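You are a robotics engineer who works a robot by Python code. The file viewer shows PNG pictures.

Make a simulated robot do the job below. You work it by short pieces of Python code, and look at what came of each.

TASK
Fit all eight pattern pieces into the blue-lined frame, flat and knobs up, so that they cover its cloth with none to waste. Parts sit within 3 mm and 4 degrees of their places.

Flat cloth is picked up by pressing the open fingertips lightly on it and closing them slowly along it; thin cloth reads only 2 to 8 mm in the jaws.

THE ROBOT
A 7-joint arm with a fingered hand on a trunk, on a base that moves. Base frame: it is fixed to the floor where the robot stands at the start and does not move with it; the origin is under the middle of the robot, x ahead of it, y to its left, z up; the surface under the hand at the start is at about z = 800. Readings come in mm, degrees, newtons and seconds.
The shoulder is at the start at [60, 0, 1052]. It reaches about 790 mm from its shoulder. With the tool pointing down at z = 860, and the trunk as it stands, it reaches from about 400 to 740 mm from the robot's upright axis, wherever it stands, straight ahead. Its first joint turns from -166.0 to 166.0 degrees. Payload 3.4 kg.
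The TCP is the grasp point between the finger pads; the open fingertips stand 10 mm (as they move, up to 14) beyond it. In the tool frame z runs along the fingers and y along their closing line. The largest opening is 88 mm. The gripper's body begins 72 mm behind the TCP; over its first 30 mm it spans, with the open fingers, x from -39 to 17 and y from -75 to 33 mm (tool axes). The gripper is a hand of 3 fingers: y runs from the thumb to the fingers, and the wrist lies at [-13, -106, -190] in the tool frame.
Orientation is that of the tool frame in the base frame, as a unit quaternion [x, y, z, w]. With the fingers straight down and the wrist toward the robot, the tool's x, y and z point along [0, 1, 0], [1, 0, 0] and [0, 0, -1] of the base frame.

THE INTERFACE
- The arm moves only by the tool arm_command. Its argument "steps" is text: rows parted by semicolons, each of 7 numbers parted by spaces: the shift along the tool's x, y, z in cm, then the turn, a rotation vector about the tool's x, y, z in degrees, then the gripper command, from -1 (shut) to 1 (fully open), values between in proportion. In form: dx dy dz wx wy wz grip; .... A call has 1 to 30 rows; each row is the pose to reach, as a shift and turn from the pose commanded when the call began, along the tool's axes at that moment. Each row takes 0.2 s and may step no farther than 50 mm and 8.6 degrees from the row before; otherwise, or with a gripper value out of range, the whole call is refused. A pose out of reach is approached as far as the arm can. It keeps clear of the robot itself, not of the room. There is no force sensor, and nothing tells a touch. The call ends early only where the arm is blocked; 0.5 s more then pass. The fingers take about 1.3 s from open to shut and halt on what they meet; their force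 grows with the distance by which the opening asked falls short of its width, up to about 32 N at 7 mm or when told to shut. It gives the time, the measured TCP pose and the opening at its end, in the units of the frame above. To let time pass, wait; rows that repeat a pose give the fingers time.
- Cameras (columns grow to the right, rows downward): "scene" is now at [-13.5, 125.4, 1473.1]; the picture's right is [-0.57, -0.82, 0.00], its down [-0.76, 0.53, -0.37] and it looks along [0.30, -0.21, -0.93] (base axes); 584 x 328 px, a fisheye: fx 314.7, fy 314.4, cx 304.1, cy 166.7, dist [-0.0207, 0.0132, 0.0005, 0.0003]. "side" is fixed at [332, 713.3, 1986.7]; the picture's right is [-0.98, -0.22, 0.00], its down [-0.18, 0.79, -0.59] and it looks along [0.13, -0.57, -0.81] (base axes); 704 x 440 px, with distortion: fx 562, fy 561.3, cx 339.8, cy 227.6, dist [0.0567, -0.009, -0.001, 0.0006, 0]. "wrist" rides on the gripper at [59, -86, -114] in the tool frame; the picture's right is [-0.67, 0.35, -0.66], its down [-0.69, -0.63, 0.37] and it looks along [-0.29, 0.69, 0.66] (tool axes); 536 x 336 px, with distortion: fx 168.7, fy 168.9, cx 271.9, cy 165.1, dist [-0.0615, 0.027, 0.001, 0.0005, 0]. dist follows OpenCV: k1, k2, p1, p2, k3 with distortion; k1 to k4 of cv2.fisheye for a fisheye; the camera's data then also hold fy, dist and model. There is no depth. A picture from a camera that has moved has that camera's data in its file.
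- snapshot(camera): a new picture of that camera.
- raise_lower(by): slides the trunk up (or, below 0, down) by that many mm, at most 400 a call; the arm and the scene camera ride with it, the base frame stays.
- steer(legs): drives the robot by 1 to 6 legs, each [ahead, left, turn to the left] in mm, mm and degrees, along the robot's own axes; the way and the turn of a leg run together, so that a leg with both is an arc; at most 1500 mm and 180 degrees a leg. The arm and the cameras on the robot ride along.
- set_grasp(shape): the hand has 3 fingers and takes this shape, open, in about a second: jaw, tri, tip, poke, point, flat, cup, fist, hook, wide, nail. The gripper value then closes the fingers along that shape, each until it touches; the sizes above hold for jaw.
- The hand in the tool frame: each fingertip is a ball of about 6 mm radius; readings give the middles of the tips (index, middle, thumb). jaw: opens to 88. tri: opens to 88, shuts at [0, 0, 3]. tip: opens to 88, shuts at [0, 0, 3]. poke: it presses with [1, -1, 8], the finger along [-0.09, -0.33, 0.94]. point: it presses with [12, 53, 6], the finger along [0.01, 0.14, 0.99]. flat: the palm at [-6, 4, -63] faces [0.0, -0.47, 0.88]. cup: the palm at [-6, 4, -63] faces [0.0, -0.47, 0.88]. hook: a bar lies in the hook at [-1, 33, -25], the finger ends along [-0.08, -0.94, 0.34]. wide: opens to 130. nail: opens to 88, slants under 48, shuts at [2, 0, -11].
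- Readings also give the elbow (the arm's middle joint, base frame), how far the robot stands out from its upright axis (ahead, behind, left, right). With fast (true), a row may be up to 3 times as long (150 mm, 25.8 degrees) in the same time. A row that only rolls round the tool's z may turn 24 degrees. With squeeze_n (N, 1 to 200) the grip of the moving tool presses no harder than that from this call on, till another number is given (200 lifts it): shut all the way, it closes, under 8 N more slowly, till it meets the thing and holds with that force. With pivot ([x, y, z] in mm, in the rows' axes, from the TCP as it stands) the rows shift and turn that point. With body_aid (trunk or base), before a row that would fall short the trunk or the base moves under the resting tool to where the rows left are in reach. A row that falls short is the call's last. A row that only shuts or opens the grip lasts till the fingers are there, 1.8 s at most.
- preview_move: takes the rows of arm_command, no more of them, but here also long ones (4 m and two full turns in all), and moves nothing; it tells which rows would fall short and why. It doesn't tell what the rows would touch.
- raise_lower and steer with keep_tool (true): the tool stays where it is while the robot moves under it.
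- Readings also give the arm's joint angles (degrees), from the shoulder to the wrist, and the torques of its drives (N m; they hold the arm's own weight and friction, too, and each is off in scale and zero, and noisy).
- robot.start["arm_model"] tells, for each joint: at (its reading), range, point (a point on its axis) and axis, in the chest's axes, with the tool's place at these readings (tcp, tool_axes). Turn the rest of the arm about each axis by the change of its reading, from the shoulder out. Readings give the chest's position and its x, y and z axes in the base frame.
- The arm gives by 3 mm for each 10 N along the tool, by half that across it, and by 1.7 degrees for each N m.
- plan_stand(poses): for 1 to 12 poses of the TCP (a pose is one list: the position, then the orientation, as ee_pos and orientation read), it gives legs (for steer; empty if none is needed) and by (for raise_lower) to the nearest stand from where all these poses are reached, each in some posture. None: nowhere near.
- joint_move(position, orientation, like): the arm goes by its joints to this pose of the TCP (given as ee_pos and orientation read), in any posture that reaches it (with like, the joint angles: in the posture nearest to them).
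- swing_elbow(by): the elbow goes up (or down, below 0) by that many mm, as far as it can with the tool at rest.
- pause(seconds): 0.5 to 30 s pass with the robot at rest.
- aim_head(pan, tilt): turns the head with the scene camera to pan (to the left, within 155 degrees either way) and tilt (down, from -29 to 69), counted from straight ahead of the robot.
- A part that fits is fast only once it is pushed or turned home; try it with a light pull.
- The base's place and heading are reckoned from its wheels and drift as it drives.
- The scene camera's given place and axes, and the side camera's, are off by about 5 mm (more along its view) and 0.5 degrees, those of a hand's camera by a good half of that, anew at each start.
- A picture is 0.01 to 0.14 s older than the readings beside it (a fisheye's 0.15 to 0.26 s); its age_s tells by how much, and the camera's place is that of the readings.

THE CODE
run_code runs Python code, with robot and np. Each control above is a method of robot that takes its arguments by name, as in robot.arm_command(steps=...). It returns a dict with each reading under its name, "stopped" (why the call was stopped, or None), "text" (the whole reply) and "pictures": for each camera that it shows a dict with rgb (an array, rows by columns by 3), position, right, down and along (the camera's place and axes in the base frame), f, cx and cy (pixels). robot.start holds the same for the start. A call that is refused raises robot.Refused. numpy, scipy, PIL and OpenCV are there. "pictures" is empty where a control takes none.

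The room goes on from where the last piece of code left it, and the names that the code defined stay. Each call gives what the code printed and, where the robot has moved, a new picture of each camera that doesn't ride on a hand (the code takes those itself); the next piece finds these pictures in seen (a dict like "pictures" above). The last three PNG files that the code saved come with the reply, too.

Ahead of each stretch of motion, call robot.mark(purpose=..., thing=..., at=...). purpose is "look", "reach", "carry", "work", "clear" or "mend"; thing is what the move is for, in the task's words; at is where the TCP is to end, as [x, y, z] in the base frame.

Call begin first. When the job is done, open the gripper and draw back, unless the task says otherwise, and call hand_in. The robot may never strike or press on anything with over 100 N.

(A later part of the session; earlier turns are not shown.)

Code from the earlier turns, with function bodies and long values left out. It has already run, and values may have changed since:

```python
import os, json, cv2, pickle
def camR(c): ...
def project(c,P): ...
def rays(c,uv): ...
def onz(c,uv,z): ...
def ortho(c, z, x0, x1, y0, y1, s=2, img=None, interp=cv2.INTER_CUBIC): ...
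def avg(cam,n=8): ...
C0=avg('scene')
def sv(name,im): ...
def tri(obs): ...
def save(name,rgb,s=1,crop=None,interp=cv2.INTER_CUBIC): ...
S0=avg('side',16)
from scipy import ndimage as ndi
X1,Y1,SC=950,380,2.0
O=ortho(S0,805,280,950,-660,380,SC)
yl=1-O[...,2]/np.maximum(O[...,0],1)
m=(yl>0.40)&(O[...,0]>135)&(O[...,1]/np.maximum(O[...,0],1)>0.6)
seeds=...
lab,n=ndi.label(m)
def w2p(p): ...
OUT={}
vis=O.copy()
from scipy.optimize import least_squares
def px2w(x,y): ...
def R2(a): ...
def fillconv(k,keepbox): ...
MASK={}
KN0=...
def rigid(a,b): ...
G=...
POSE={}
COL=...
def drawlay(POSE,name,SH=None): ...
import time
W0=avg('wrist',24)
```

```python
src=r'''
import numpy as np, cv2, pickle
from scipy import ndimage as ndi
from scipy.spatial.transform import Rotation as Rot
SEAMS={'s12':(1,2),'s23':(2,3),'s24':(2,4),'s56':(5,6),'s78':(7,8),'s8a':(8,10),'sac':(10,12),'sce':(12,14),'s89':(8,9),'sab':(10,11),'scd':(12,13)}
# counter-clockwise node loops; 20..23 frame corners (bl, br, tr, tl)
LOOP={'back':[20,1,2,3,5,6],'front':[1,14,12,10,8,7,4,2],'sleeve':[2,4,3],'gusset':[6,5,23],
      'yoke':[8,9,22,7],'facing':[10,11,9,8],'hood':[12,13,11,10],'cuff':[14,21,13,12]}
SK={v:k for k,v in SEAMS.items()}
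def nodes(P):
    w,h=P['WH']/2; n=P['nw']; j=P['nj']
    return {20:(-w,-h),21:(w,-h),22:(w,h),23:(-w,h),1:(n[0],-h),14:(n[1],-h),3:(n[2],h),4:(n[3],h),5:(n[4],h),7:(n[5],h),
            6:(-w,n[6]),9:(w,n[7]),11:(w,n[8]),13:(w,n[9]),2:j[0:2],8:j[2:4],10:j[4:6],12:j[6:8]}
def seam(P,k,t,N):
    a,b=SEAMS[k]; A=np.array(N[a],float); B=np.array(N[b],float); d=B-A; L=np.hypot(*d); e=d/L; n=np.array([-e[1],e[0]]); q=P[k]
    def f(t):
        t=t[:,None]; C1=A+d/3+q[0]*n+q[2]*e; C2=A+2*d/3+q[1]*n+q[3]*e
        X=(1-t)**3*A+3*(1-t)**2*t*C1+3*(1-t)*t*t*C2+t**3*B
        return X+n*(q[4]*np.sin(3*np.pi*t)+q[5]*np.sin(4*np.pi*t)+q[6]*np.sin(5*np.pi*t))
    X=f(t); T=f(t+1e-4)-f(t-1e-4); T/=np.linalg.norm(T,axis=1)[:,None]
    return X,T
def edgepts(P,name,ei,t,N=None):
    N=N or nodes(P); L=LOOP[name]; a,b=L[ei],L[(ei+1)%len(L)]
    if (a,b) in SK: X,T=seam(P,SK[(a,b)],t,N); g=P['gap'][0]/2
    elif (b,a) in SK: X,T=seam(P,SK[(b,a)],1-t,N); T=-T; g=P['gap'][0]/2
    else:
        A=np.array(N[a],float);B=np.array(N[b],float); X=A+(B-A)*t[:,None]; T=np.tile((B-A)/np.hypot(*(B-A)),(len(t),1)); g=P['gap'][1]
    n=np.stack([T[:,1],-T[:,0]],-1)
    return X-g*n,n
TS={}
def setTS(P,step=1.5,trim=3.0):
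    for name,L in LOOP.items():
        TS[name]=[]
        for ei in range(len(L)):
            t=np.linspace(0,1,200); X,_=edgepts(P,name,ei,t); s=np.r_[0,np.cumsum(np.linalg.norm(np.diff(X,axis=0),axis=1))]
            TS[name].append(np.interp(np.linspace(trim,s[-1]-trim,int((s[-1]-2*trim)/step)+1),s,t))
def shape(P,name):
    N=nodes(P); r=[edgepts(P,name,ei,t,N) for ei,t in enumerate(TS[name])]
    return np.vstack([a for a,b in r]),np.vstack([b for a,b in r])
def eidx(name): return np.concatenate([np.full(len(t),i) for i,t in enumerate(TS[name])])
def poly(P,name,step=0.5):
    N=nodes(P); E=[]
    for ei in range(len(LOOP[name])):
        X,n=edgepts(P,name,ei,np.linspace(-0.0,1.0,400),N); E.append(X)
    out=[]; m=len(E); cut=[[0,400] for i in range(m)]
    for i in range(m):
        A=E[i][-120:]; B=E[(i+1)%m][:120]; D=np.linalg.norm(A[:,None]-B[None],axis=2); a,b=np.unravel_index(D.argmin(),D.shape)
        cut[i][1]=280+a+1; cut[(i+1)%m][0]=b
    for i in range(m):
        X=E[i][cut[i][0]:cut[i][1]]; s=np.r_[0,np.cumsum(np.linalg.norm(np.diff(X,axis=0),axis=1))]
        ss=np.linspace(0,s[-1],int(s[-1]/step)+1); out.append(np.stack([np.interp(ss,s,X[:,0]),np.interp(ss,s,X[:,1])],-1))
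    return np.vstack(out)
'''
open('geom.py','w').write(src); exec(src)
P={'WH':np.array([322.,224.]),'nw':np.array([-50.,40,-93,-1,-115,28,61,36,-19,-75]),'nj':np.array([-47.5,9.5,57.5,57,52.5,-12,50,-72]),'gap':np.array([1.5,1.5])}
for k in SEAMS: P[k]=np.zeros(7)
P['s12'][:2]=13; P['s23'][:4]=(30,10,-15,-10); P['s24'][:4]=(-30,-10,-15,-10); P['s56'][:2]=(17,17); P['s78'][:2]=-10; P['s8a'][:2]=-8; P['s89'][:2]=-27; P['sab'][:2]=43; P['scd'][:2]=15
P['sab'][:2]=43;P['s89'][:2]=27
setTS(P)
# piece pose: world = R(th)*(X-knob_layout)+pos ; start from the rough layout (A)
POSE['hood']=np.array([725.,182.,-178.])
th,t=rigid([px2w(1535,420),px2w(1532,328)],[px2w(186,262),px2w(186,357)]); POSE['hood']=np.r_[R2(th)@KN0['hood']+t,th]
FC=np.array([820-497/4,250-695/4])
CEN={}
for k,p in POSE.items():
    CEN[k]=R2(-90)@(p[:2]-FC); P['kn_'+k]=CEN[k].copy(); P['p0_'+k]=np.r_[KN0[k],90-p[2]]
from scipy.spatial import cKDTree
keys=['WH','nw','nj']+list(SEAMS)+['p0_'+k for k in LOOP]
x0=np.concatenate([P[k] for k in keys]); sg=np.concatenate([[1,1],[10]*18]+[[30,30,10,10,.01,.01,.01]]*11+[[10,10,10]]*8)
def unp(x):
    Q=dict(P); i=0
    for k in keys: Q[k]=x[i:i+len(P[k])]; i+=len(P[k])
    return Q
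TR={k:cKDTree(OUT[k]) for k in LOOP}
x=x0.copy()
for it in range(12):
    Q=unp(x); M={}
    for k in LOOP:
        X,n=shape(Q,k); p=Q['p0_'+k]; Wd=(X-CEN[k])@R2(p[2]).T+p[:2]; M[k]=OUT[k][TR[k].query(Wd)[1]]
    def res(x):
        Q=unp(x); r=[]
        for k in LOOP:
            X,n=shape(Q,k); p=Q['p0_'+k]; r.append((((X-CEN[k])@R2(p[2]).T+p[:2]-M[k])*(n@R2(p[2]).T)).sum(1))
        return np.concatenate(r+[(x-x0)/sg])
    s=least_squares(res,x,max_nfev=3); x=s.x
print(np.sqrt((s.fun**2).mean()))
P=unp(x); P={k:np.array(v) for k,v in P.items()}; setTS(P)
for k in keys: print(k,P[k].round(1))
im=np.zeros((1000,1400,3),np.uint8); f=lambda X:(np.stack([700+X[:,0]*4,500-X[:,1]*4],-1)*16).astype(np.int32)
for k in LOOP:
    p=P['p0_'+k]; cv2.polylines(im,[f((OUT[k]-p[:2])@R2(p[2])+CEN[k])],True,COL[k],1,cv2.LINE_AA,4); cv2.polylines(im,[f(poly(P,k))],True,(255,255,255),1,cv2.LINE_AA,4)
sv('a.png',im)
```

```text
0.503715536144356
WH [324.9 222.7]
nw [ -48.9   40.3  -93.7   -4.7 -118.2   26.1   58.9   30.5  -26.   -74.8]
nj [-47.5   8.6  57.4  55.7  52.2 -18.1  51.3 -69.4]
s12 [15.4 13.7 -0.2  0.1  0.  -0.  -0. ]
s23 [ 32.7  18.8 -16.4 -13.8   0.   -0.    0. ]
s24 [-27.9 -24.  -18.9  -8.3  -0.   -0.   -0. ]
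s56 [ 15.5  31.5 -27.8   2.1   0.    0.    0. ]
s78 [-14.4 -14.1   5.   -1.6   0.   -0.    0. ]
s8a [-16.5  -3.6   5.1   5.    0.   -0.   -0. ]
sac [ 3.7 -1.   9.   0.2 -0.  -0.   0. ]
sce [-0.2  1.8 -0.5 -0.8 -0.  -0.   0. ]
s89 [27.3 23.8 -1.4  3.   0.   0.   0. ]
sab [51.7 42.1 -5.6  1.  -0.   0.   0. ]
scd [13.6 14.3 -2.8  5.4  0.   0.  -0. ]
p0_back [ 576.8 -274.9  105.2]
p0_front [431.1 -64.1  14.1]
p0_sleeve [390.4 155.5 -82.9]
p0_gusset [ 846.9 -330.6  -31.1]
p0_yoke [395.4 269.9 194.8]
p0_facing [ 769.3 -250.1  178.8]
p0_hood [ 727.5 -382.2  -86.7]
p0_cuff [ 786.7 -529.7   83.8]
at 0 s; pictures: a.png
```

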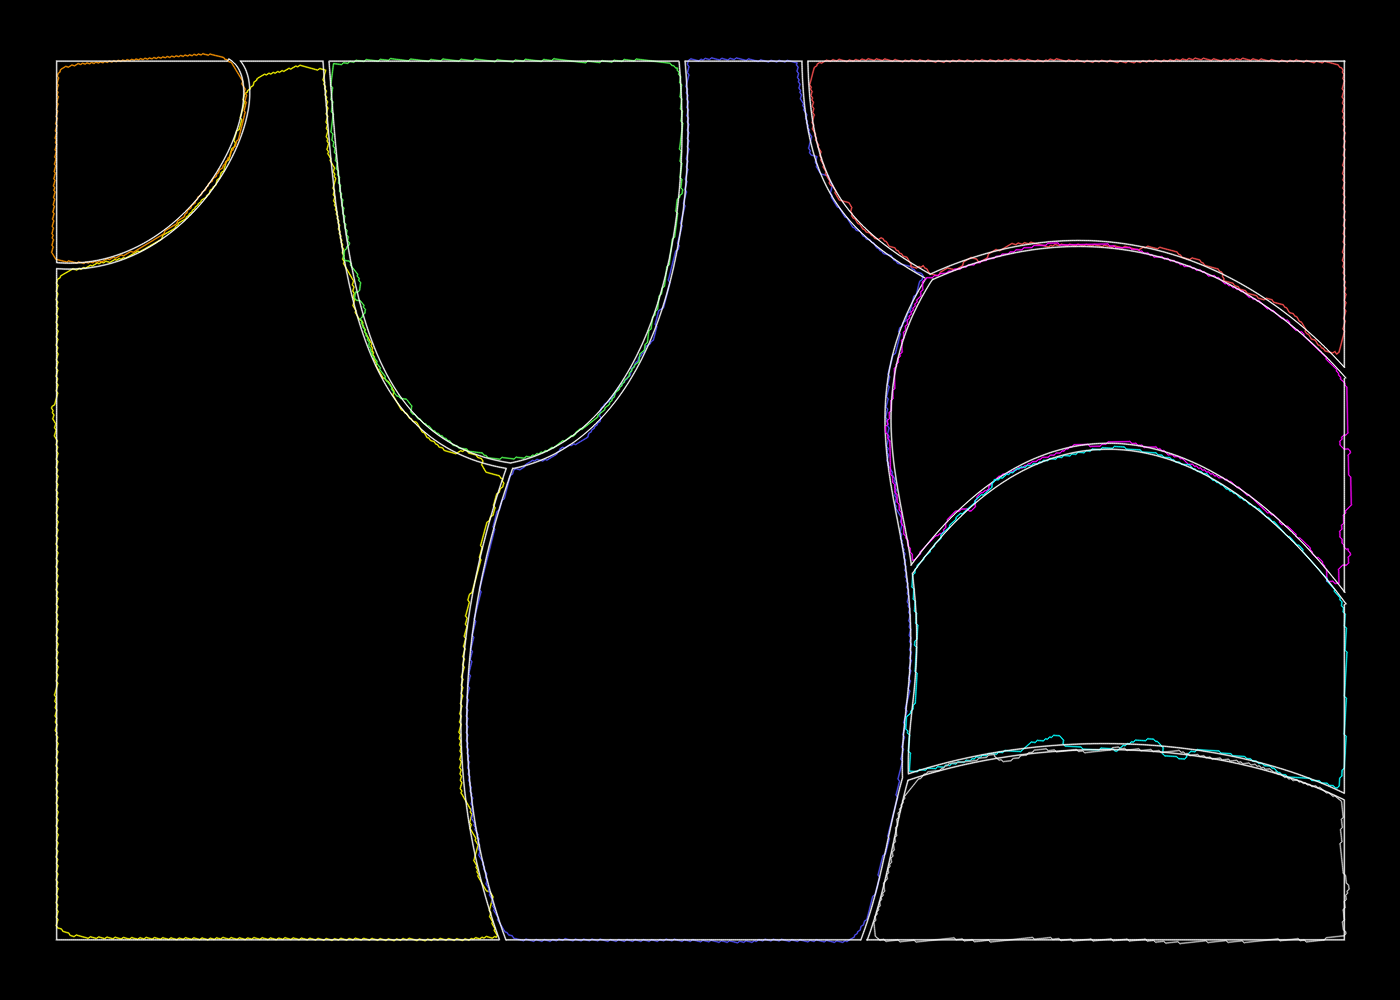

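```python
src2=r'''
def Rz(a): a=np.radians(a); c,s=np.cos(a),np.sin(a); return np.array([[c,-s,0],[s,c,0],[0,0,1.]])
def Rv(v):
    v=np.radians(np.asarray(v,float)); return cv2.Rodrigues(v)[0]
CAMT=np.array([59.,-86.,-114.])
def tooltrue(P,im):
    R,p=im['tool']; d=P['im%d'%im['id']]; R=Rv(d[3:])@R; p=p+d[:3]
    s=P['st%d'%im['stand']]; S=Rz(s[2]); c=im['base']
    return S@R,S@(p-c)+c+np.r_[s[:2],0]
def camtrue(P,im):
    c=im['c']; Rc=im['Rc']; pc=c['position']
    if im['kind']=='wrist':
        R0,p0=im['tool']; R,p=tooltrue(P,im); h=P['he']
        ct=R0.T@(pc-p0)+h[:3]; Rt=Rv(h[3:])@R0.T@Rc.T
        return (R@Rt).T,p+R@ct
    h=P[im['kind']]; Rw=Rc.T@Rv(h[3:]); pw=pc+Rc.T@h[:3]
    if im['kind']=='scene':
        d=P['im%d'%im['id']]; Rw=Rv(d[3:])@Rw; pw=pw+d[:3]
        s=P['st%d'%im['stand']]; S=Rz(s[2]); b=im['base']; Rw=S@Rw; pw=S@(pw-b)+b+np.r_[s[:2],0]
    return Rw.T,pw
def proj2(c,Rc,pc,Xw):
    X=(Xw-pc)@Rc.T; d=c['dist']
    if c['model']=='fisheye':
        r=np.hypot(X[:,0],X[:,1]); th=np.arctan2(r,X[:,2]); t2=th*th
        s=th*(1+t2*(d[0]+t2*(d[1]+t2*(d[2]+t2*d[3]))))/np.maximum(r,1e-9); x=X[:,0]*s; y=X[:,1]*s
    else:
        z=np.maximum(X[:,2],1e-3); a=X[:,0]/z; b=X[:,1]/z; r2=a*a+b*b; k=1+r2*(d[0]+r2*(d[1]+r2*d[4]))
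        x=a*k+2*d[2]*a*b+d[3]*(r2+2*a*a); y=b*k+d[2]*(r2+2*b*b)+2*d[3]*a*b
    return np.stack([c['f']*x+c['cx'],c['fy']*y+c['cy']],-1)
def truecam(P,im):
    Rc,pc=camtrue(P,im); c=dict(im['c']); c['right'],c['down'],c['along']=Rc; c['position']=pc; return c
def shapekeys(k):
    L=LOOP[k]; return ['WH','nw','nj','gap']+[SK.get((a,b)) or SK.get((b,a)) for a,b in zip(L,L[1:]+L[:1]) if (a,b) in SK or (b,a) in SK]
SHK={k:shapekeys(k) for k in LOOP}; _sc={}
def shapec(P,k):
    key=(k,b''.join(P[q].tobytes() for q in SHK[k]))
    if key not in _sc:
        if len(_sc)>4000: _sc.clear()
        _sc[key]=shape(P,k)
    return _sc[key]
FLIP=np.diag([1.,-1,-1])
def piecepose(P,im,k,st):
    # local frame: origin at CEN[k] on the top face, z up
    q=P[st+'_'+k]
    if st[0]=='p': return Rz(q[2]),np.array([q[0],q[1],P['zt'][0]+P['th'][0]])
    if st[0]=='f':
        F=P[im['fr']]; S=Rz(F[2]); return Rz(F[2]+q[2]),S@np.r_[CEN[k]+q[:2],0]+np.array([F[0],F[1],P['zt'][0]+P['fd'][2]+P['th'][0]])
    R,p=tooltrue(P,im); return R@FLIP@Rv([q[4],q[5],0])@Rz(q[2]),p+R@FLIP@np.array([q[0],q[1],-q[3]])
KA=np.linspace(0,2*np.pi,40,endpoint=False); KC=np.stack([np.cos(KA),np.sin(KA)],-1)
def rect(w,h,n=(120,84),trim=0.04):
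    a=np.linspace(-1+trim,1-trim,n[0]); b=np.linspace(-1+trim,1-trim,n[1]); o=np.ones
    X=np.vstack([np.c_[a*w,-h*o(n[0])],np.c_[w*o(n[1]),b*h],np.c_[-a*w,h*o(n[0])],np.c_[-w*o(n[1]),-b*h]])
    N=np.vstack([np.tile([0,-1.],(n[0],1)),np.tile([1.,0],(n[1],1)),np.tile([0,1.],(n[0],1)),np.tile([-1.,0],(n[1],1))])
    return X,N
def objgeo(P,im,ob):
    # gives top points, bottom points, outward normals (world)
    ty,k,st=ob
    if ty in('fo','fi'):
        F=P[im['fr']]; R=Rz(F[2]); p=np.array([F[0],F[1],P['zt'][0]]); w,h=P['WH']/2; fd=P['fd']
        if ty=='fo': X,N=rect(w+fd[0],h+fd[0]); zb=0
        else: X,N=rect(w,h); N=-N; zb=fd[2]
        T=np.c_[X,np.full(len(X),fd[1])]; B=np.c_[X,np.full(len(X),zb)]; N=np.c_[N,np.zeros(len(N))]
    else:
        R,p=piecepose(P,im,k,st)
        if ty=='pc':
            X,N=shapec(P,k); X=X-CEN[k]; T=np.c_[X,np.zeros(len(X))]; B=T-[0,0,P['th'][0]]; N=np.c_[N,np.zeros(len(N))]
        else:
            r0,r1,h=P['knob']; c=P['kn_'+k]-CEN[k]
            T=np.c_[c+r1*KC,np.full(40,h)]; B=np.c_[c+r0*KC,np.zeros(40)]; N=np.c_[KC,np.full(40,-(r1-r0)/h)]
    return T@R.T+p,B@R.T+p,N@R.T
def deps(im,ob):
    ty,k,st=ob; D=['bias_'+im['kind']]
    if im['kind']=='wrist': D+=['he']
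    else: D+=[im['kind']]
    if im['kind']!='side': D+=['im%d'%im['id'],'st%d'%im['stand']]
    if ty in('fo','fi'): return D+[im['fr'],'zt','fd','WH']
    D+=[st+'_'+k,'th','zt']
    if st[0]=='f': D+=[im['fr'],'fd']
    return D+(SHK[k] if ty=='pc' else ['knob','kn_'+k])
def classify(c):
    R,G,B=[np.maximum(c[...,i],1) for i in range(3)]
    return dict(y=(B/R<0.56)&(G/R>0.66)&(G/R<0.92)&(R>85), w=(B/R<0.62)&(G/R>0.6)&(G/R<0.95)&(R>25),
      t=(B/R>0.70)&(B/R<1.03)&(G/R>0.86)&(G/R<1.03)&(R>105), b=(B/R>1.7)&(B>60)&(G/B<0.82), br=(G/R<0.72)&(R<170)|((R<60)&(G<R*1.1)))
def samp(I,uv):
    uv=uv.astype(np.float32); sh=uv.shape[:-1]; u=uv.reshape(-1,sh[-1],2) if uv.ndim>2 else uv[None]
    return np.stack([ndi.map_coordinates(I[...,j],[uv[...,1].ravel(),uv[...,0].ravel()],order=3,prefilter=False,mode='nearest') for j in range(3)],-1).reshape(*sh,3)
def measure(P,im,rng=2.0,objs=None):
    c=im['c']; Rc,pc=camtrue(P,im); I=im['I']; Hh,Ww=I.shape[:2]
    if 'M' not in im: im['M']={}
    for ob in (objs or im['objs']):
        T,B,N=objgeo(P,im,ob); face=((pc-T)*N).sum(1)>0
        tg=np.cross([0,0,1.],N); out=[]
        pT=proj2(c,Rc,pc,T); pB=proj2(c,Rc,pc,B)
        for mode in ('sil','top'):
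            if mode=='top' and (ob[0]=='kn' or im['kind']!='wrist'): continue
            useB=face if mode=='sil' else np.zeros(len(T),bool)
            X=np.where(useB[:,None],B,T); p=np.where(useB[:,None],pB,pT)
            t=proj2(c,Rc,pc,X+0.1*tg)-p; sc=np.linalg.norm(t,axis=1)/0.1; t/=np.maximum(np.linalg.norm(t,axis=1),1e-9)[:,None]; n=np.c_[t[:,1],-t[:,0]]
            d=proj2(c,Rc,pc,X+0.1*N*[1,1,0])-p; n*=np.sign((n*d).sum(1))[:,None]; pxmm=(n*d).sum(1)/0.1
            ww=((pB-pT)*n).sum(1)*face
            ok=(p[:,0]>5)&(p[:,0]<Ww-6)&(p[:,1]>5)&(p[:,1]<Hh-6)&(((X-pc)@Rc[2])>20)
            if mode=='top': ok&=face&(ww>2.5)
            idx=np.where(ok)[0]
            if len(idx)==0: continue
            s=np.arange(-rng-4,rng+4.01,0.25)
            pr=sum(samp(I,p[idx,None]+s[None,:,None]*n[idx,None]+o*t[idx,None]) for o in((-0.7,0,0.7)))/3
            if mode=='top': F=-pr[...,0]
            elif ob[0]=='kn': F=pr[...,1]-0.3*pr[...,0]
            else: F=pr[...,2]-(0.42 if ob[0]=='pc' else 0.5)*pr[...,0]
            for var in ([0,1] if (mode=='sil' and ob[0]=='pc' and ob[2][0]=='h') else [0]):
                if var==1: F=-(pr[...,1]-0.55*pr[...,0])
                g=ndi.gaussian_filter1d(F,2.0,axis=1,order=1)*4
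                gi=g[:,16:-16]; j=gi.argmax(1); inner=(j>0)&(j<gi.shape[1]-1); j=j+16; r=np.arange(len(idx))
                a,b,e=g[r,j-1],g[r,j],g[r,j+1]; off=s[j]+0.25*0.5*(a-e)/np.minimum(a-2*b+e,-1e-6)
                ci=classify(pr[r,j-10]); co=classify(pr[r,j+10])
                if mode=='top': good=(ci['y'] if ob[0]=='pc' else ci['br'])&(b>(10 if ob[0]=='pc' else 6))&(classify(pr[r,j+5])['w' if ob[0]=='pc' else 'br'])
                elif ob[0]=='kn': good=ci['br']&co['y']&(b>8)
                elif ob[0]=='pc' and var==1: good=ci['y']&co['br']&(b>6)&~face[idx]
                elif ob[0]=='pc': good=ci['w']&((co['b']|co['t']) if ob[2][0]=='h' else co['t'] if ob[2][0]=='p' else co['b'])&(b>10)
                elif ob[0]=='fo': good=ci['br']&co['t']&(b>8)
                else: good=ci['br']&co['b']&(b>10)
                good&=inner; i2=idx[good]
                w=np.sqrt(np.minimum(1,sc[i2]*(1.5 if ob[0]=='pc' else 2.6 if ob[0]!='kn' else 1.2)/2.0))*(0.6 if mode=='top' or var==1 else 1)
                out.append((i2,useB[i2],n[i2],p[i2]+off[good,None]*n[i2],w,np.full(len(i2),mode=='sil' and var==0 and ob[0]!='kn'),pxmm[i2]))
        if out and sum(len(o[0]) for o in out)>3: im['M'][ob]=[np.concatenate([o[i] for o in out]) for i in range(7)]
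        else: im['M'].pop(ob,None)
def blockres(P,im,ob,cam=None,geo=None):
    idx,useB,n,q,w,sil,_=im['M'][ob]; T,B,N=geo or objgeo(P,im,ob); Rc,pc=cam or camtrue(P,im)
    X=np.where(useB[:,None],B[idx],T[idx])
    return ((proj2(im['c'],Rc,pc,X)-q)*n).sum(1)+sil*P['bias_'+im['kind']][0 if ob[0]=='pc' else 1]
SIG=0.3
def solve(P,ims,free=None,fixed=(),iters=3,kc=0.4):
    keys=[]
    for im in ims:
        for ob in im['M']:
            for k in deps(im,ob):
                if k not in keys and k not in fixed and (free is None or k in free): keys.append(k)
    off={}; n=0
    for k in keys: off[k]=n; n+=len(P[k])
    for it in range(iters):
        H=np.zeros((n,n)); g=np.zeros(n)
        for im in ims:
            cam=camtrue(P,im); cc={}
            for ob in im['M']:
                geo=objgeo(P,im,ob); r=blockres(P,im,ob,cam,geo); w=im['M'][ob][4]**2/(1+(r/kc)**2)/SIG**2*im.get('w',1)*(0.3 if ob[0]=='kn' else 1); J=[]; I=[]
                for k in dict.fromkeys(deps(im,ob)):
                    if k not in off: continue
                    iscam=k in('he','side','scene') or k[:2] in('im','st'); old=P[k]
                    for j in range(len(old)):
                        v=old.copy(); v[j]+=1e-3; P[k]=v
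                        if iscam:
                            if (k,j) not in cc: cc[k,j]=camtrue(P,im)
                            r2=blockres(P,im,ob,cc[k,j],None if (ob[2] or ' ')[0]=='h' else geo)
                        else: r2=blockres(P,im,ob,cam)
                        J.append((r2-r)/1e-3); I.append(off[k]+j)
                    P[k]=old
                if not J: continue
                J=np.array(J); H[np.ix_(I,I)]+=(J*w)@J.T; g[I]+=(J*w)@r
        for k in keys:
            m,s=PRI[k]; i=off[k]+np.arange(len(P[k])); H[i,i]+=1/np.asarray(s,float)**2; g[i]+=(P[k]-m)/np.asarray(s,float)**2
        C=np.linalg.inv(H); d=-C@g
        for k in keys: P[k]=P[k]+d[off[k]:off[k]+len(P[k])]
    return {k:np.sqrt(np.diag(C))[off[k]:off[k]+len(P[k])] for k in keys}
def setp(k,v,s): P[k]=np.array(v,float); PRI[k]=(np.array(v,float),np.ones(len(v))*np.array(s,float))
def addim(c,kind,objs,rd=None):
    rd=rd or RD; im=dict(c={a:b for a,b in c.items() if a!='rgb'},rgb=np.asarray(c['rgb'],np.float32),kind=kind,id=len(IMS),stand=STAND,objs=list(objs),Rc=camR(c),fr=FRK,M={},rd={a:b for a,b in rd.items() if a!='pictures'})
    im['I']=np.stack([ndi.spline_filter(im['rgb'][...,j].astype(float),3) for j in range(3)],-1)
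    im['base']=np.r_[rd['robot x, y, heading'][:2],0.]
    if kind=='wrist':
        R=im['Rc'].T@RCT; im['tool']=(R,c['position']-R@CT0)
    setp('im%d'%im['id'],np.zeros(6),[.4,.4,.4,.08,.08,.08]); IMS.append(im); return im
def stats(im):
    return {'%s.%s'%(ob[0],ob[1]):(len(r),round(float(np.median(r)),2),round(float(1.48*np.median(abs(r))),2)) for ob in im['M'] for r in [blockres(P,im,ob)]}
def overlay(im,name,s=3,crop=None,lines=True):
    I=cv2.resize(im['rgb'],None,fx=s,fy=s,interpolation=cv2.INTER_CUBIC).clip(0,255).astype(np.uint8); Rc,pc=camtrue(P,im)
    f=lambda p:tuple(int(v) for v in np.clip(((p+0.5)*s-0.5)*16,-1e6,1e6))
    for ob in im['objs']:
        T,B,N=objgeo(P,im,ob); face=((pc-T)*N).sum(1)>0
        if lines:
            for p in proj2(im['c'],Rc,pc,np.vstack([T,B[face]])): cv2.circle(I,f(p),10,(255,0,0),-1,cv2.LINE_AA,4)
        if ob in im['M']:
            for p in im['M'][ob][3]: cv2.circle(I,f(p),10,(0,255,0),-1,cv2.LINE_AA,4)
    if crop: I=I[int(crop[1]*s):int(crop[3]*s),int(crop[0]*s):int(crop[2]*s)]
    sv(name,I)
'''
open('ba.py','w').write(src2); exec(src2)
np.set_printoptions(precision=2,suppress=True,linewidth=160)
RD={k:v for k,v in robot.start.items() if k!='pictures'}
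Rt0=Rot.from_quat(RD['orientation']).as_matrix()
RCT=camR(W0)@Rt0   # camera axes (rows) in the tool frame
CT0=Rt0.T@(W0['position']-np.array(RD['ee_pos']))
print(RCT,CT0)
PRI={}; IMS=[]; STAND=0; FRK='fr0'
P['s56']=np.array([17,20,-5,0,0,0,0.]); P['nw'][4]=-115
for k in SEAMS: setp(k,P[k],[20,20,8,8,.3,.2,.15])
for k in ['WH','nw','nj']: setp(k,P[k],10)
for k in LOOP: setp('p0_'+k,P['p0_'+k],20); setp('kn_'+k,P['kn_'+k],8)
setp('gap',[1.5,1.5],2); setp('zt',[800],4); setp('th',[5],2); setp('fd',[15,14,5],5); setp('fr0',[696,76,-90],20); setp('knob',[7,8,17],3)
setp('he',np.zeros(6),[2,2,2,.25,.25,.25]); setp('side',np.zeros(6),[4,4,8,.4,.4,.4]); setp('scene',np.zeros(6),[4,4,8,.4,.4,.4]); setp('st0',np.zeros(3),1e-3)
for k in('wrist','side','scene'): setp('bias_'+k,[0,0],0.15)
setTS(P); _sc.clear()
STATE={k:'p0' for k in LOOP}
def curobjs(names=None): return [('fo',None,None),('fi',None,None)]+[(t,k,STATE[k]) for k in (names or LOOP) for t in('pc','kn')]
C0=avg('scene',12)
iS=addim(S0,'side',curobjs()); iC=addim(C0,'scene',curobjs(['yoke','sleeve','front','back','facing'])); iW=addim(W0,'wrist',curobjs())
PRI['im%d'%iC['id']]=(np.zeros(6),np.full(6,1e-3))
t0=time.time()
for rng,kc in((5,3),(3,1.5)):
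    for im in IMS: measure(P,im,rng)
    solve(P,IMS,free=['side','scene','he','fr0','fd'],kc=kc)
for rng,kc in((2,1),(1.5,.5),(1.2,.4)):
    for im in IMS: measure(P,im,rng)
    sd=solve(P,IMS,kc=kc,iters=2)
print(time.time()-t0)
for im in IMS: print(stats(im))
for k in sd: print(k,P[k],sd[k])
overlay(iS,'a.png',4,(160,80,410,420)); overlay(iW,'b.png',4,(0,50,360,320)); overlay(iC,'c.png',4,(100,0,350,220))
```

```text
[[-0.67  0.35 -0.66]
 [-0.68 -0.63  0.37]
 [-0.29  0.69  0.66]] [  59.1  -85.7 -114.1]
6.950597524642944
{'fo.None': (407, -0.03, 0.12), 'fi.None': (408, 0.02, 0.1), 'pc.back': (350, 0.08, 0.15), 'kn.back': (24, 0.01, 0.14), 'pc.front': (368, -0.06, 0.2), 'kn.front': (38, -0.0, 0.24), 'pc.sleeve': (209, -0.02, 0.14), 'kn.sleeve': (40, -0.01, 0.14), 'pc.gusset': (99, -0.0, 0.05), 'kn.gusset': (19, 0.01, 0.03), 'pc.yoke': (248, 0.01, 0.16), 'kn.yoke': (40, -0.07, 0.14), 'pc.facing': (223, -0.03, 0.15), 'kn.facing': (25, -0.08, 0.14), 'pc.hood': (218, -0.0, 0.1), 'kn.hood': (40, 0.02, 0.06), 'pc.cuff': (193, 0.01, 0.09), 'kn.cuff': (32, -0.03, 0.08)}
{'fo.None': (408, 0.01, 0.09), 'fi.None': (403, 0.0, 0.06), 'pc.yoke': (243, 0.02, 0.11), 'kn.yoke': (40, 0.12, 0.18), 'pc.sleeve': (209, -0.01, 0.17), 'kn.sleeve': (40, 0.18, 0.26), 'pc.front': (375, -0.02, 0.12), 'kn.front': (37, 0.21, 0.37), 'pc.back': (283, 0.01, 0.11), 'kn.back': (40, 0.15, 0.22), 'pc.facing': (137, 0.01, 0.13)}
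{'fo.None': (519, 0.01, 0.11), 'fi.None': (405, -0.03, 0.08), 'pc.back': (202, -0.05, 0.1), 'pc.front': (375, 0.05, 0.16), 'kn.front': (40, 0.04, 0.21), 'pc.sleeve': (128, -0.04, 0.12), 'kn.sleeve': (40, -0.11, 0.19), 'pc.yoke': (41, 0.01, 0.1), 'pc.facing': (165, 0.02, 0.07), 'kn.facing': (19, 0.24, 0.36), 'pc.hood': (32, -0.11, 0.16), 'pc.cuff': (134, -0.04, 0.08), 'kn.cuff': (20, 0.47, 0.69)}
bias_side [-0.01 -0.08] [0.05 0.06]
side [-2.77 -3.33  3.04 -0.2   0.1  -0.1 ] [2.48 1.94 5.26 0.05 0.11 0.14]
fr0 [692.01  82.84 -90.28] [2.37 2.01 0.16]
zt [796.19] [2.51]
fd [15.38 17.96 10.52] [0.24 0.29 0.21]
WH [319.07 219.19] [1.55 1.09]
p0_back [ 577.17 -274.59  105.01] [2.24 2.18 0.21]
th [6.64] [0.25]
nw [ -49.18   39.15  -93.2    -5.72 -115.04   23.94   57.98   32.65  -25.28  -74.45] [0.61 1.34 0.64 0.37 1.37 0.48 1.04 1.06 1.69 1.36]
nj [-47.43   7.84  56.12  55.75  50.55 -16.53  49.62 -69.17] [0.56 0.44 0.67 0.55 0.64 1.56 0.95 1.4 ]
gap [-0.21 -0.16] [0.28 0.19]
s12 [15.29 13.03 -0.23  0.13 -0.05 -0.01  0.02] [2.18 2.3  7.14 7.45 0.2  0.11 0.1 ]
s23 [ 29.81  20.35 -19.55 -12.81   0.04  -0.13   0.07] [2.93 3.33 3.98 7.58 0.24 0.12 0.11]
s56 [19.53 23.09 -5.57  0.67  0.01 -0.02  0.01] [5.35 4.89 6.75 6.7  0.27 0.18 0.14]
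knob [ 6.41  8.32 17.3 ] [0.21 0.18 0.72]
kn_back [-109.96  -21.52] [1.1  0.91]
p0_front [431.9  -64.19  14.02] [1.81 1.79 0.19]
sce [ 1.13  1.76 -0.76 -0.57  0.06  0.01  0.  ] [1.9  2.54 7.95 7.94 0.23 0.17 0.13]
sac [ 3.89  1.03  9.15  0.06 -0.01  0.02 -0.01] [1.53 2.21 7.76 7.91 0.22 0.16 0.13]
s8a [-14.54  -3.5    7.82   5.52   0.12  -0.04  -0.01] [2.03 3.24 6.37 7.21 0.22 0.14 0.11]
s78 [-14.16 -12.86   3.7   -0.62  -0.04   0.05   0.  ] [3.57 3.77 6.5  6.74 0.24 0.12 0.11]
s24 [-28.74 -22.73 -15.17  -9.63  -0.04   0.19   0.01] [3.24 3.49 4.22 7.35 0.24 0.09 0.08]
kn_front [  1.93 -20.15] [0.39 0.45]
p0_sleeve [392.15 154.52 -82.86] [1.69 1.73 0.22]
kn_sleeve [-48.34  65.9 ] [0.42 0.37]
p0_gusset [ 845.99 -327.96  -32.61] [3.51 3.46 1.11]
kn_gusset [-139.09   86.92] [1.61 1.5 ]
p0_yoke [393.9  268.21 194.99] [1.81 2.3  0.21]
s89 [27.7  21.82 -1.05  2.87  0.04 -0.08 -0.03] [3.61 4.13 5.91 6.99 0.25 0.14 0.11]
kn_yoke [98.45 83.68] [0.68 0.61]
p0_facing [ 768.39 -247.18  179.93] [3.16 2.51 0.53]
sab [50.03 42.46 -7.45  2.   -0.02  0.06  0.06] [6.11 6.7  5.57 6.49 0.27 0.17 0.13]
kn_facing [78.15 37.86] [1.13 1.25]
p0_hood [ 726.25 -381.42  -86.37] [3.   2.65 0.62]
scd [16.16 15.01 -1.53  4.15 -0.04 -0.03 -0.03] [3.27 3.33 7.47 7.59 0.25 0.17 0.13]
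kn_hood [104.54 -29.33] [1.25 1.04]
p0_cuff [ 786.77 -524.49   83.86] [3.06 3.95 0.45]
kn_cuff [101.46 -87.42] [1.38 1.4 ]
bias_scene [ 0.04 -0.11] [0.05 0.05]
scene [ 2.9  -0.22  1.31 -0.36  0.2  -0.17] [2.02 2.02 2.61 0.05 0.07 0.15]
im1 [-0. -0. -0. -0.  0.  0.] [0. 0. 0. 0. 0. 0.]
st0 [-0.  0.  0.] [0. 0. 0.]
bias_wrist [-0.02 -0.26] [0.06 0.05]
he [ 1.1  -0.44 -0.67  0.14 -0.06 -0.01] [1.66 1.66 1.69 0.09 0.08 0.17]
im2 [-0.02  0.04  0.03 -0.01  0.01 -0.  ] [0.4  0.4  0.4  0.08 0.08 0.08]
at 0 s; pictures: a.png, b.png, c.png
```

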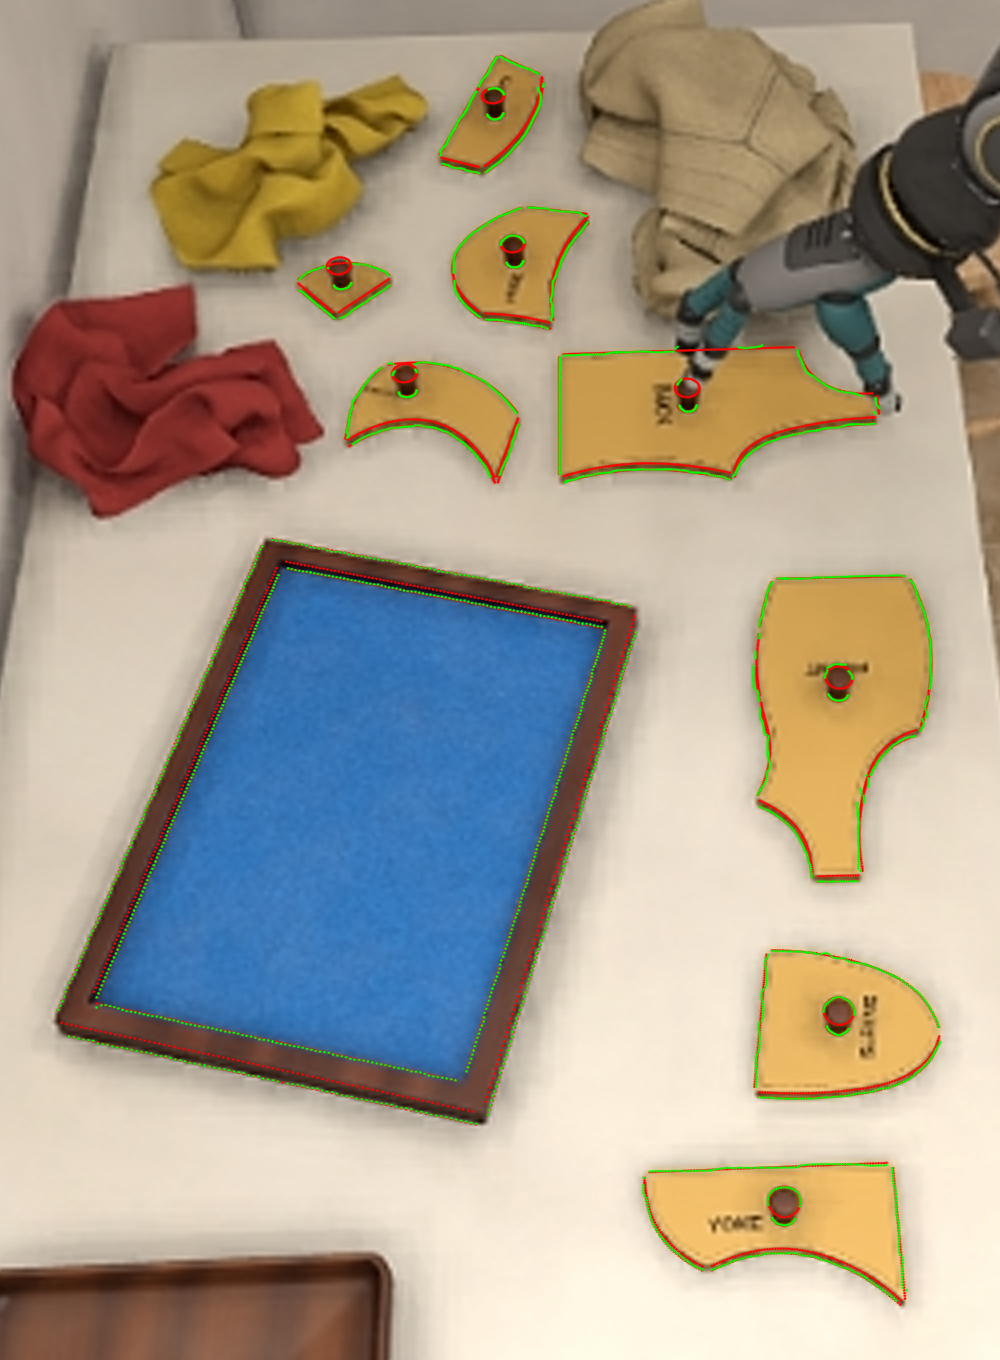

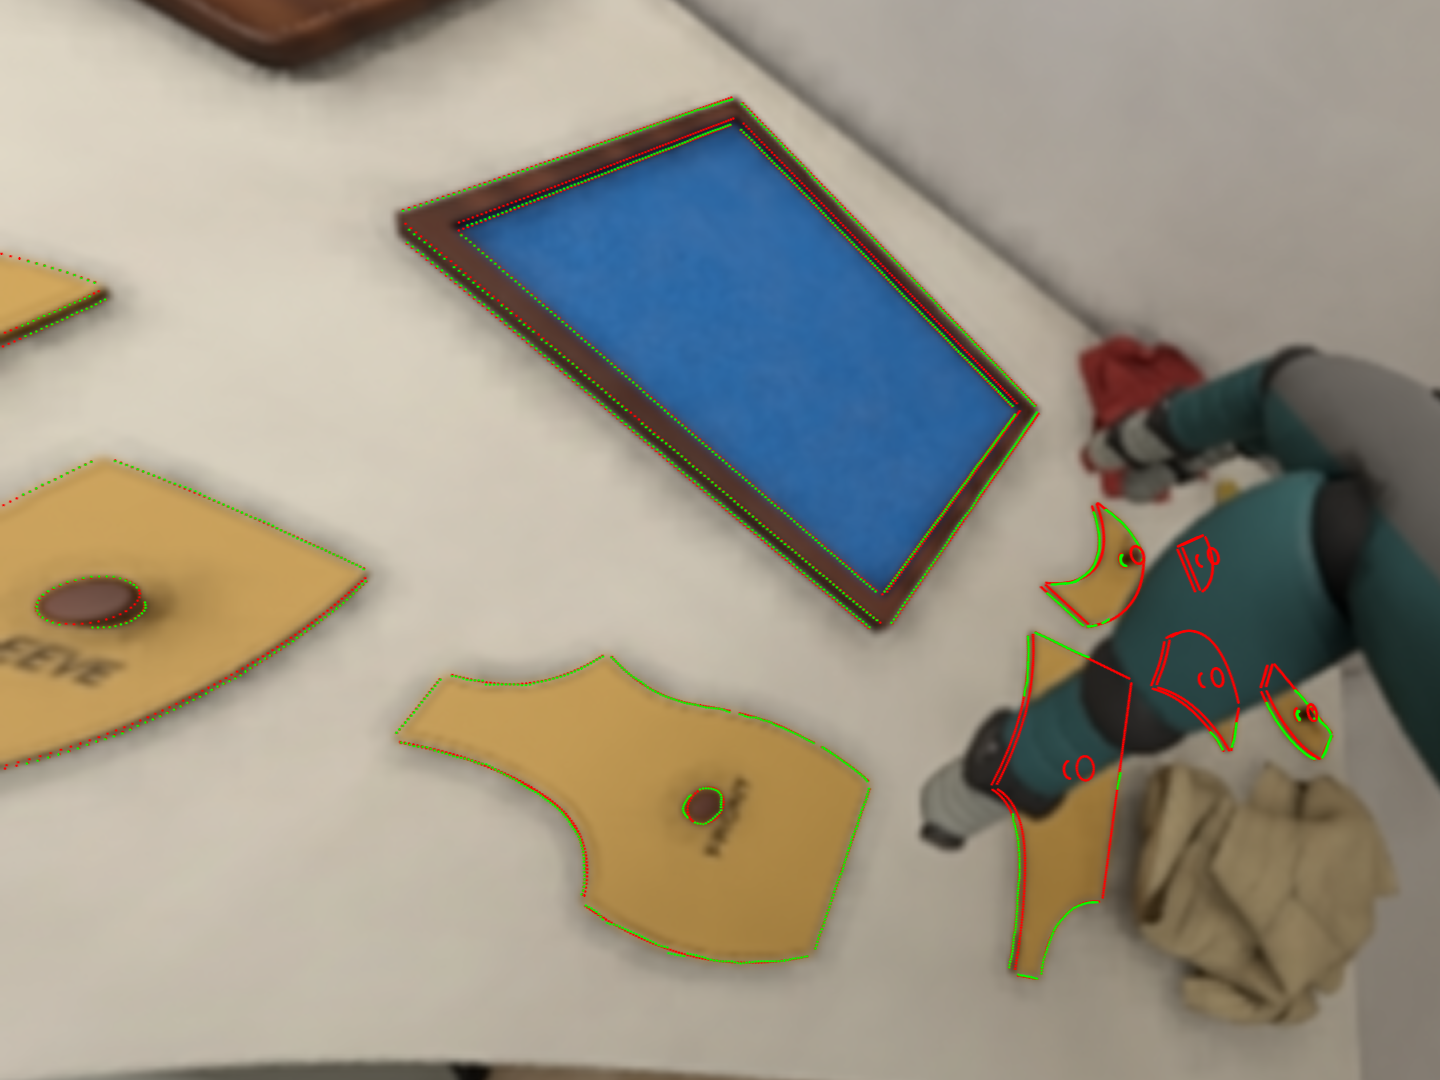

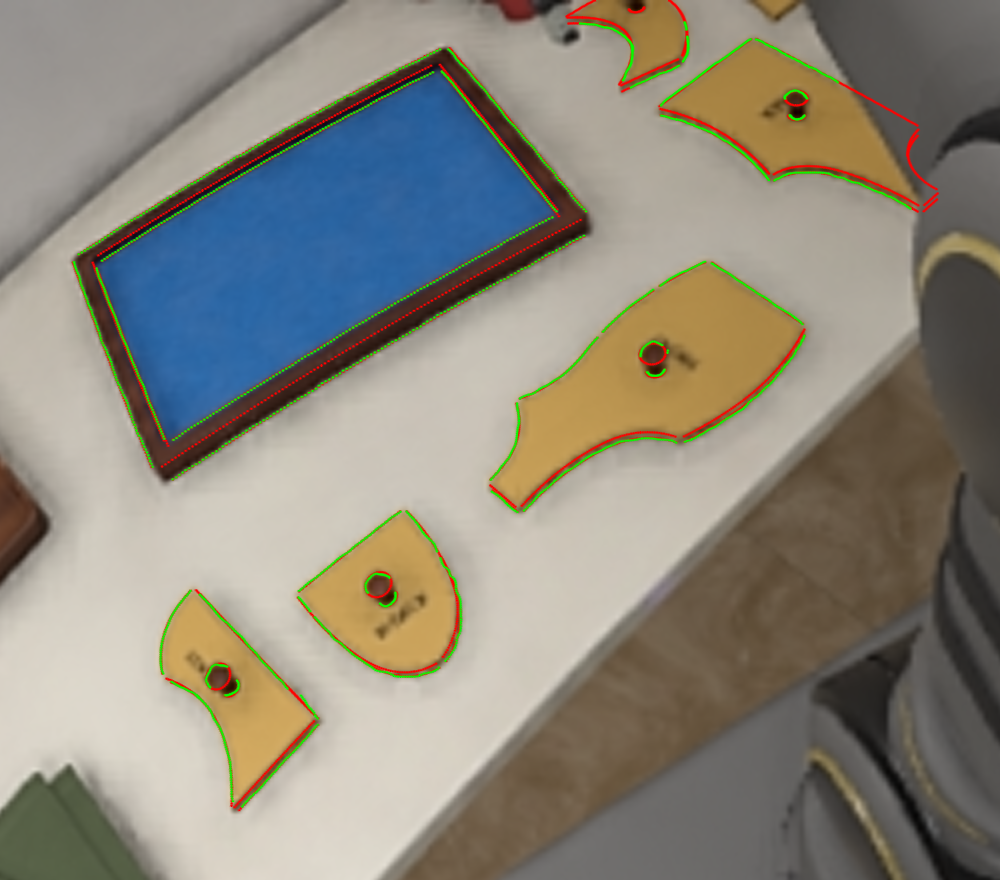

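```python
AM=robot.start['arm_model']; AX=np.array(AM['axis']); AX/=np.linalg.norm(AX,axis=1)[:,None]; PT=np.array(AM['point']); Q0=np.array(AM['at']); RG=np.array(AM['range'])
def fk(q):
    R=np.eye(3); p=np.zeros(3); ax=[]; pt=[]
    for i in range(7):
        ax.append(R@AX[i]); pt.append(R@PT[i]+p)
        Ri=Rv(AX[i]*(q[i]-Q0[i])); p=p+R@(PT[i]-Ri@PT[i]); R=R@Ri
    return R@np.array(AM['tool_axes']).T,R@np.array(AM['tcp'])+p,np.array(ax),np.array(pt)
RT0=np.array([[0,1.,0],[1,0,0],[0,0,-1]])
def Ryaw(a): return Rz(a)@RT0
def ik(p,R,q,n=60):
    q=np.array(q,float)
    for i in range(n):
        Rc,pc,ax,pt=fk(q); e=np.r_[(p-pc)/300,Rot.from_matrix(R@Rc.T).as_rotvec()]
        J=np.vstack([np.cross(ax,pc-pt).T/300,ax.T]); Ji=J.T@np.linalg.inv(J@J.T+1e-3*np.eye(6))
        dq=np.degrees(Ji@e)+(np.eye(7)-Ji@J)@np.array([0,0,-0.05*q[2],0,0,0,0]); q=np.clip(q+dq*min(1,15/max(abs(dq).max(),1e-9)),RG[:,0],RG[:,1])
    return q,np.linalg.norm(e[:3])*300
for r in (300,450,560):
    for sgn in (1,-1):
        q=Q0
        for d in (0,30,60,90,120):
            q,e=ik(np.array([60+r,0,820-1105.]),Ryaw(sgn*d),q); print(r,sgn*d,q.round(0),round(e,1))
cS=truecam(P,iS); E=onz(cS,[(388,86),(435,430)],P['zt'][0])[:,:2]; et=(E[1]-E[0])/np.linalg.norm(E[1]-E[0]); en=np.array([et[1],-et[0]]); E0=E[0]-et*(E[0]@et)
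TANG=np.degrees(np.arctan2(en[1],en[0])); print(E,E0,TANG)
def nt(p): return np.array([(p[:2]-E0)@en,(p[:2]-E0)@et])
def knobworld(k,st=None):
    R,p=piecepose(P,iS,k,st or STATE[k]); return R@np.r_[P['kn_'+k]-CEN[k],0]+p
def margin(k,sh,flip):
    a=knobworld(k)[:2]; F=P['fr0']; b=R2(F[2]+flip)@P['kn_'+k]+F[:2]; rot=F[2]+flip-P['p0_'+k][2]
    da=np.degrees(np.arctan2(*(a-sh)[::-1])); db=np.degrees(np.arctan2(*(b-sh)[::-1])); ch=(rot-(db-da)+180)%360-180
    d=np.arange(-100,101,5.); ra=np.linalg.norm(a-sh); rb=np.linalg.norm(b-sh)
    wd=lambda r,d:np.sqrt(r*r+107**2-2*r*107*np.cos(np.radians(d)))
    m=np.minimum.reduce([566-wd(ra,d),566-wd(rb,d+ch),wd(ra,d)-200,wd(rb,d+ch)-200,(105-abs(d))*3,(105-abs(d+ch))*3]); i=m.argmax()
    return round(m[i]),d[i],round(d[i]+ch),round(ra),round(rb)
for flip in (0,180):
    for grp in (['gusset','back','cuff','hood','facing'],['yoke','front','sleeve'],list(LOOP)):
        for ns in (-60,-90,-135):
            best=max((min(margin(k,E0+ns*en+ts*et,flip)[0] for k in grp),ts) for ts in range(-500,100,10))
            print(flip,ns,best,{k:margin(k,E0+ns*en+best[1]*et,flip) for k in grp} if len(grp)<8 else '')
```

```text
300 0 [ -5.  28.  -8. 147.  -7. -36.   6.] 35.3
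300 30 [ 14.  29.  -2. 145. -53. -34.   9.] 0.0
300 60 [ 20.  33.  -1. 134. -98. -37.  22.] 0.0
300 90 [  17.   38.   -1.  121. -128.  -48.   27.] 0.0
300 120 [  13.   43.   -1.  110. -148.  -58.   22.] 0.0
300 0 [ -5.  28.  -8. 147.  -7. -36.   6.] 35.3
300 -30 [-16.  28.  -3. 147.  44. -34.  -2.] 12.3
300 -60 [-21.  31.  -1. 139.  93. -36. -16.] 0.0
300 -90 [-19.  36.   1. 127. 127. -46. -22.] 0.0
300 -120 [-15.  41.   1. 115. 149. -57. -19.] 0.0
450 0 [ 11.  40.  10. 118.  11. -15. -18.] 0.0
450 30 [ 45.  52.  39. 111. -29.   0. -26.] 0.0
450 60 [ 51.  63.  47.  97.  -9.  26. -78.] 0.0
450 90 [  29.   61.   23.   80.   19.   54. -118.] 0.0
450 120 [  13.   68.    7.   60.   22.   78. -139.] 0.0
450 0 [ 11.  40.  10. 118.  11. -15. -18.] 0.0
450 -30 [-14.  41.  -8. 115.  72. -18. -36.] 0.0
450 -60 [-14.  46.  -2. 104. 114. -38. -50.] 0.0
450 -90 [-13.  54.   1.  88. 136. -58. -45.] 0.0
450 -120 [-11.  63.   0.  69. 152. -76. -35.] 0.0
560 0 [  2.  54.   1.  87.  15.   2. -17.] 0.0
560 30 [ 26.  62.  27.  78.  12.  16. -59.] 0.0
560 60 [ 18.  70.  15.  57.  30.  47. -94.] 0.0
560 90 [  12.   87.    7.   23.   29.   79. -109.] 13.5
560 120 [   9.   86.    3.   23.   24.   93. -131.] 54.5
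560 0 [  2.  54.   1.  87.  15.   2. -17.] 0.0
560 -30 [-31.  63. -36.  83.  19.  13.  33.] 0.0
560 -60 [-28.  68. -30.  68. -14.  39.  88.] 0.0
560 -90 [-14.  81.  -9.  35. -29.  75. 112.] 0.0
560 -120 [-10.  96.  -4.   5. -23. 101. 129.] 37.4
[[ 490.49 -701.92]
 [ 216.27  331.56]] [284.24  75.42] 14.860241326575764
0 -60 (11, -220) {'gusset': (11, np.float64(65.0), -47, 588, 622), 'back': (98, np.float64(-70.0), 31, 317, 520), 'cuff': (25, np.float64(-30.0), 97, 626, 348), 'hood': (150, np.float64(-5.0), -55, 500, 401), 'facing': (169, np.float64(-20.0), 40, 494, 474)}
0 -90 (-13, -220) {'gusset': (-13, np.float64(65.0), -45, 614, 650), 'back': (103, np.float64(-70.0), 35, 342, 547), 'cuff': (11, np.float64(-30.0), 99, 645, 378), 'hood': (150, np.float64(0.0), -47, 523, 431), 'facing': (140, np.float64(-25.0), 36, 521, 504)}
0 -135 (-50, -220) {'gusset': (-50, np.float64(65.0), -41, 653, 692), 'back': (67, np.float64(-80.0), 31, 380, 588), 'cuff': (-14, np.float64(-25.0), 108, 675, 423), 'hood': (115, np.float64(0.0), -44, 558, 476), 'facing': (96, np.float64(-25.0), 39, 562, 548)}
0 -60 (57, -350) {'yoke': (60, np.float64(-55.0), 72, 557, 529), 'front': (57, np.float64(85.0), -2, 243, 506), 'sleeve': (71, np.float64(-30.0), 0, 443, 602)}
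0 -90 (57, -320) {'yoke': (57, np.float64(-65.0), 61, 543, 551), 'front': (59, np.float64(85.0), -8, 245, 518), 'sleeve': (57, np.float64(-30.0), -1, 429, 616)}
0 -135 (53, -180) {'yoke': (53, np.float64(-85.0), 43, 451, 587), 'front': (54, np.float64(85.0), -27, 240, 518), 'sleeve': (55, np.float64(-30.0), -5, 347, 618)}
0 -60 (11, -220) 
0 -90 (-13, -220) 
0 -135 (-50, -220) 
180 -60 (46, -270) {'gusset': (106, np.float64(-15.0), 69, 563, 341), 'back': (82, np.float64(75.0), 22, 290, 452), 'cuff': (46, np.float64(45.0), -21, 587, 619), 'hood': (75, np.float64(-80.0), 31, 468, 577), 'facing': (90, np.float64(75.0), -66, 474, 510)}
180 -90 (22, -260) {'gusset': (77, np.float64(-10.0), 77, 594, 369), 'back': (101, np.float64(70.0), 20, 321, 481), 'cuff': (22, np.float64(45.0), -18, 615, 643), 'hood': (57, np.float64(-85.0), 30, 498, 599), 'facing': (74, np.float64(75.0), -63, 506, 531)}
180 -135 (-15, -240) {'gusset': (30, np.float64(0.0), 91, 643, 412), 'back': (130, np.float64(60.0), 14, 370, 524), 'cuff': (-15, np.float64(35.0), -23, 660, 678), 'hood': (18, np.float64(-85.0), 34, 547, 632), 'facing': (38, np.float64(70.0), -64, 555, 563)}
180 -60 (65, -380) {'yoke': (65, np.float64(35.0), -47, 585, 566), 'front': (69, np.float64(-80.0), 17, 266, 552), 'sleeve': (79, np.float64(75.0), -79, 470, 456)}
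180 -90 (68, -350) {'yoke': (73, np.float64(40.0), -42, 570, 568), 'front': (68, np.float64(-80.0), 12, 265, 564), 'sleeve': (79, np.float64(75.0), -79, 456, 467)}
180 -135 (75, -40) {'yoke': (120, np.float64(65.0), -13, 357, 480), 'front': (75, np.float64(-80.0), -27, 274, 554), 'sleeve': (75, np.float64(80.0), -76, 273, 463)}
180 -60 (37, -310) 
180 -90 (22, -260) 
180 -135 (-15, -240)
at 0 s; pictures: none, as the robot has not moved
```

```python
def brief(r):
    global RD
    RD={k:v for k,v in r.items() if k!='pictures'}
    q=Rot.from_quat(RD['orientation']).as_matrix()@RT0.T; e=Rot.from_matrix(q).as_euler('ZYX',degrees=True)
    print('t',RD['t'],'stopped',RD['stopped'],'pos',RD['ee_pos'],'ypr',e.round(2),'gap',RD['finger_gap'],'q',RD['joint angles'],'chest',RD['chest position'],'base',RD['robot x, y, heading'])
kg=knobworld('gusset')
robot.mark(purpose='reach',thing='small corner pattern piece',at=[round(float(kg[0])),round(float(kg[1])),819])
brief(robot.aim_head(pan=0,tilt=54))
brief(robot.raise_lower(by=55))
r=robot.steer(legs=[[235,-217,0]]); brief(r); print(r['text'])
```

```text
t 1.4 stopped None pos [462.8, -38.9, 1117.6] ypr [ 0.   -0.16 -0.16] gap 87.6 q [4.5, -9.7, -4.8, 107.1, 6.8, 46.1, -12.6] chest [-0.3, 0.5, 1052.5] base [-2.2, 2.0, -0.1]
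t 2.6 stopped None pos [463.7, -38.4, 1172.1] ypr [0. 0. 0.] gap 87.7 q [4.4, -9.6, -4.8, 107.2, 6.7, 46.0, -12.5] chest [0.3, 0.6, 1106.1] base [-2.2, 2.0, -0.1]
t 4.8 stopped None pos [697.9, -253.2, 1174.0] ypr [ 0.32 -0.08 -0.08] gap 87.7 q [4.4, -9.8, -4.9, 107.0, 6.7, 46.3, -12.6] chest [234.4, -216.8, 1106.3] base [234.9, -221.0, 0.1]
t: 4.8
ee_pos: [697.9, -253.2, 1174.0]
orientation: [0.705, 0.709, 0.0, 0.001]
finger_gap: 87.7
shape: jaw
fingertips: [[4.1, 49.1, 2.0], [-9.0, 49.7, 2.3], [0.8, -49.8, 0.8]]
joint angles: [4.4, -9.8, -4.9, 107.0, 6.7, 46.3, -12.6]
joint torques: [0.32, -5.16, -0.06, -5.22, 0.01, -0.47, 0.07]
elbow: [283.3, -218.6, 1368.1]
trunk travel left (down, up): [-579.0, 11.0]
robot x, y, heading: [234.9, -221.0, 0.1]
stands out: [527.0, 272.0, 274.0, 274.0]
chest position: [234.4, -216.8, 1106.3]
chest axes: [[1.0, 0.0056, 0.0009], [-0.0056, 1.0, -0.0009], [-0.0009, 0.0008, 1.0]]
head pan, tilt: [-0.1, 54.1]
at 5 s; pictures: scene, side
```

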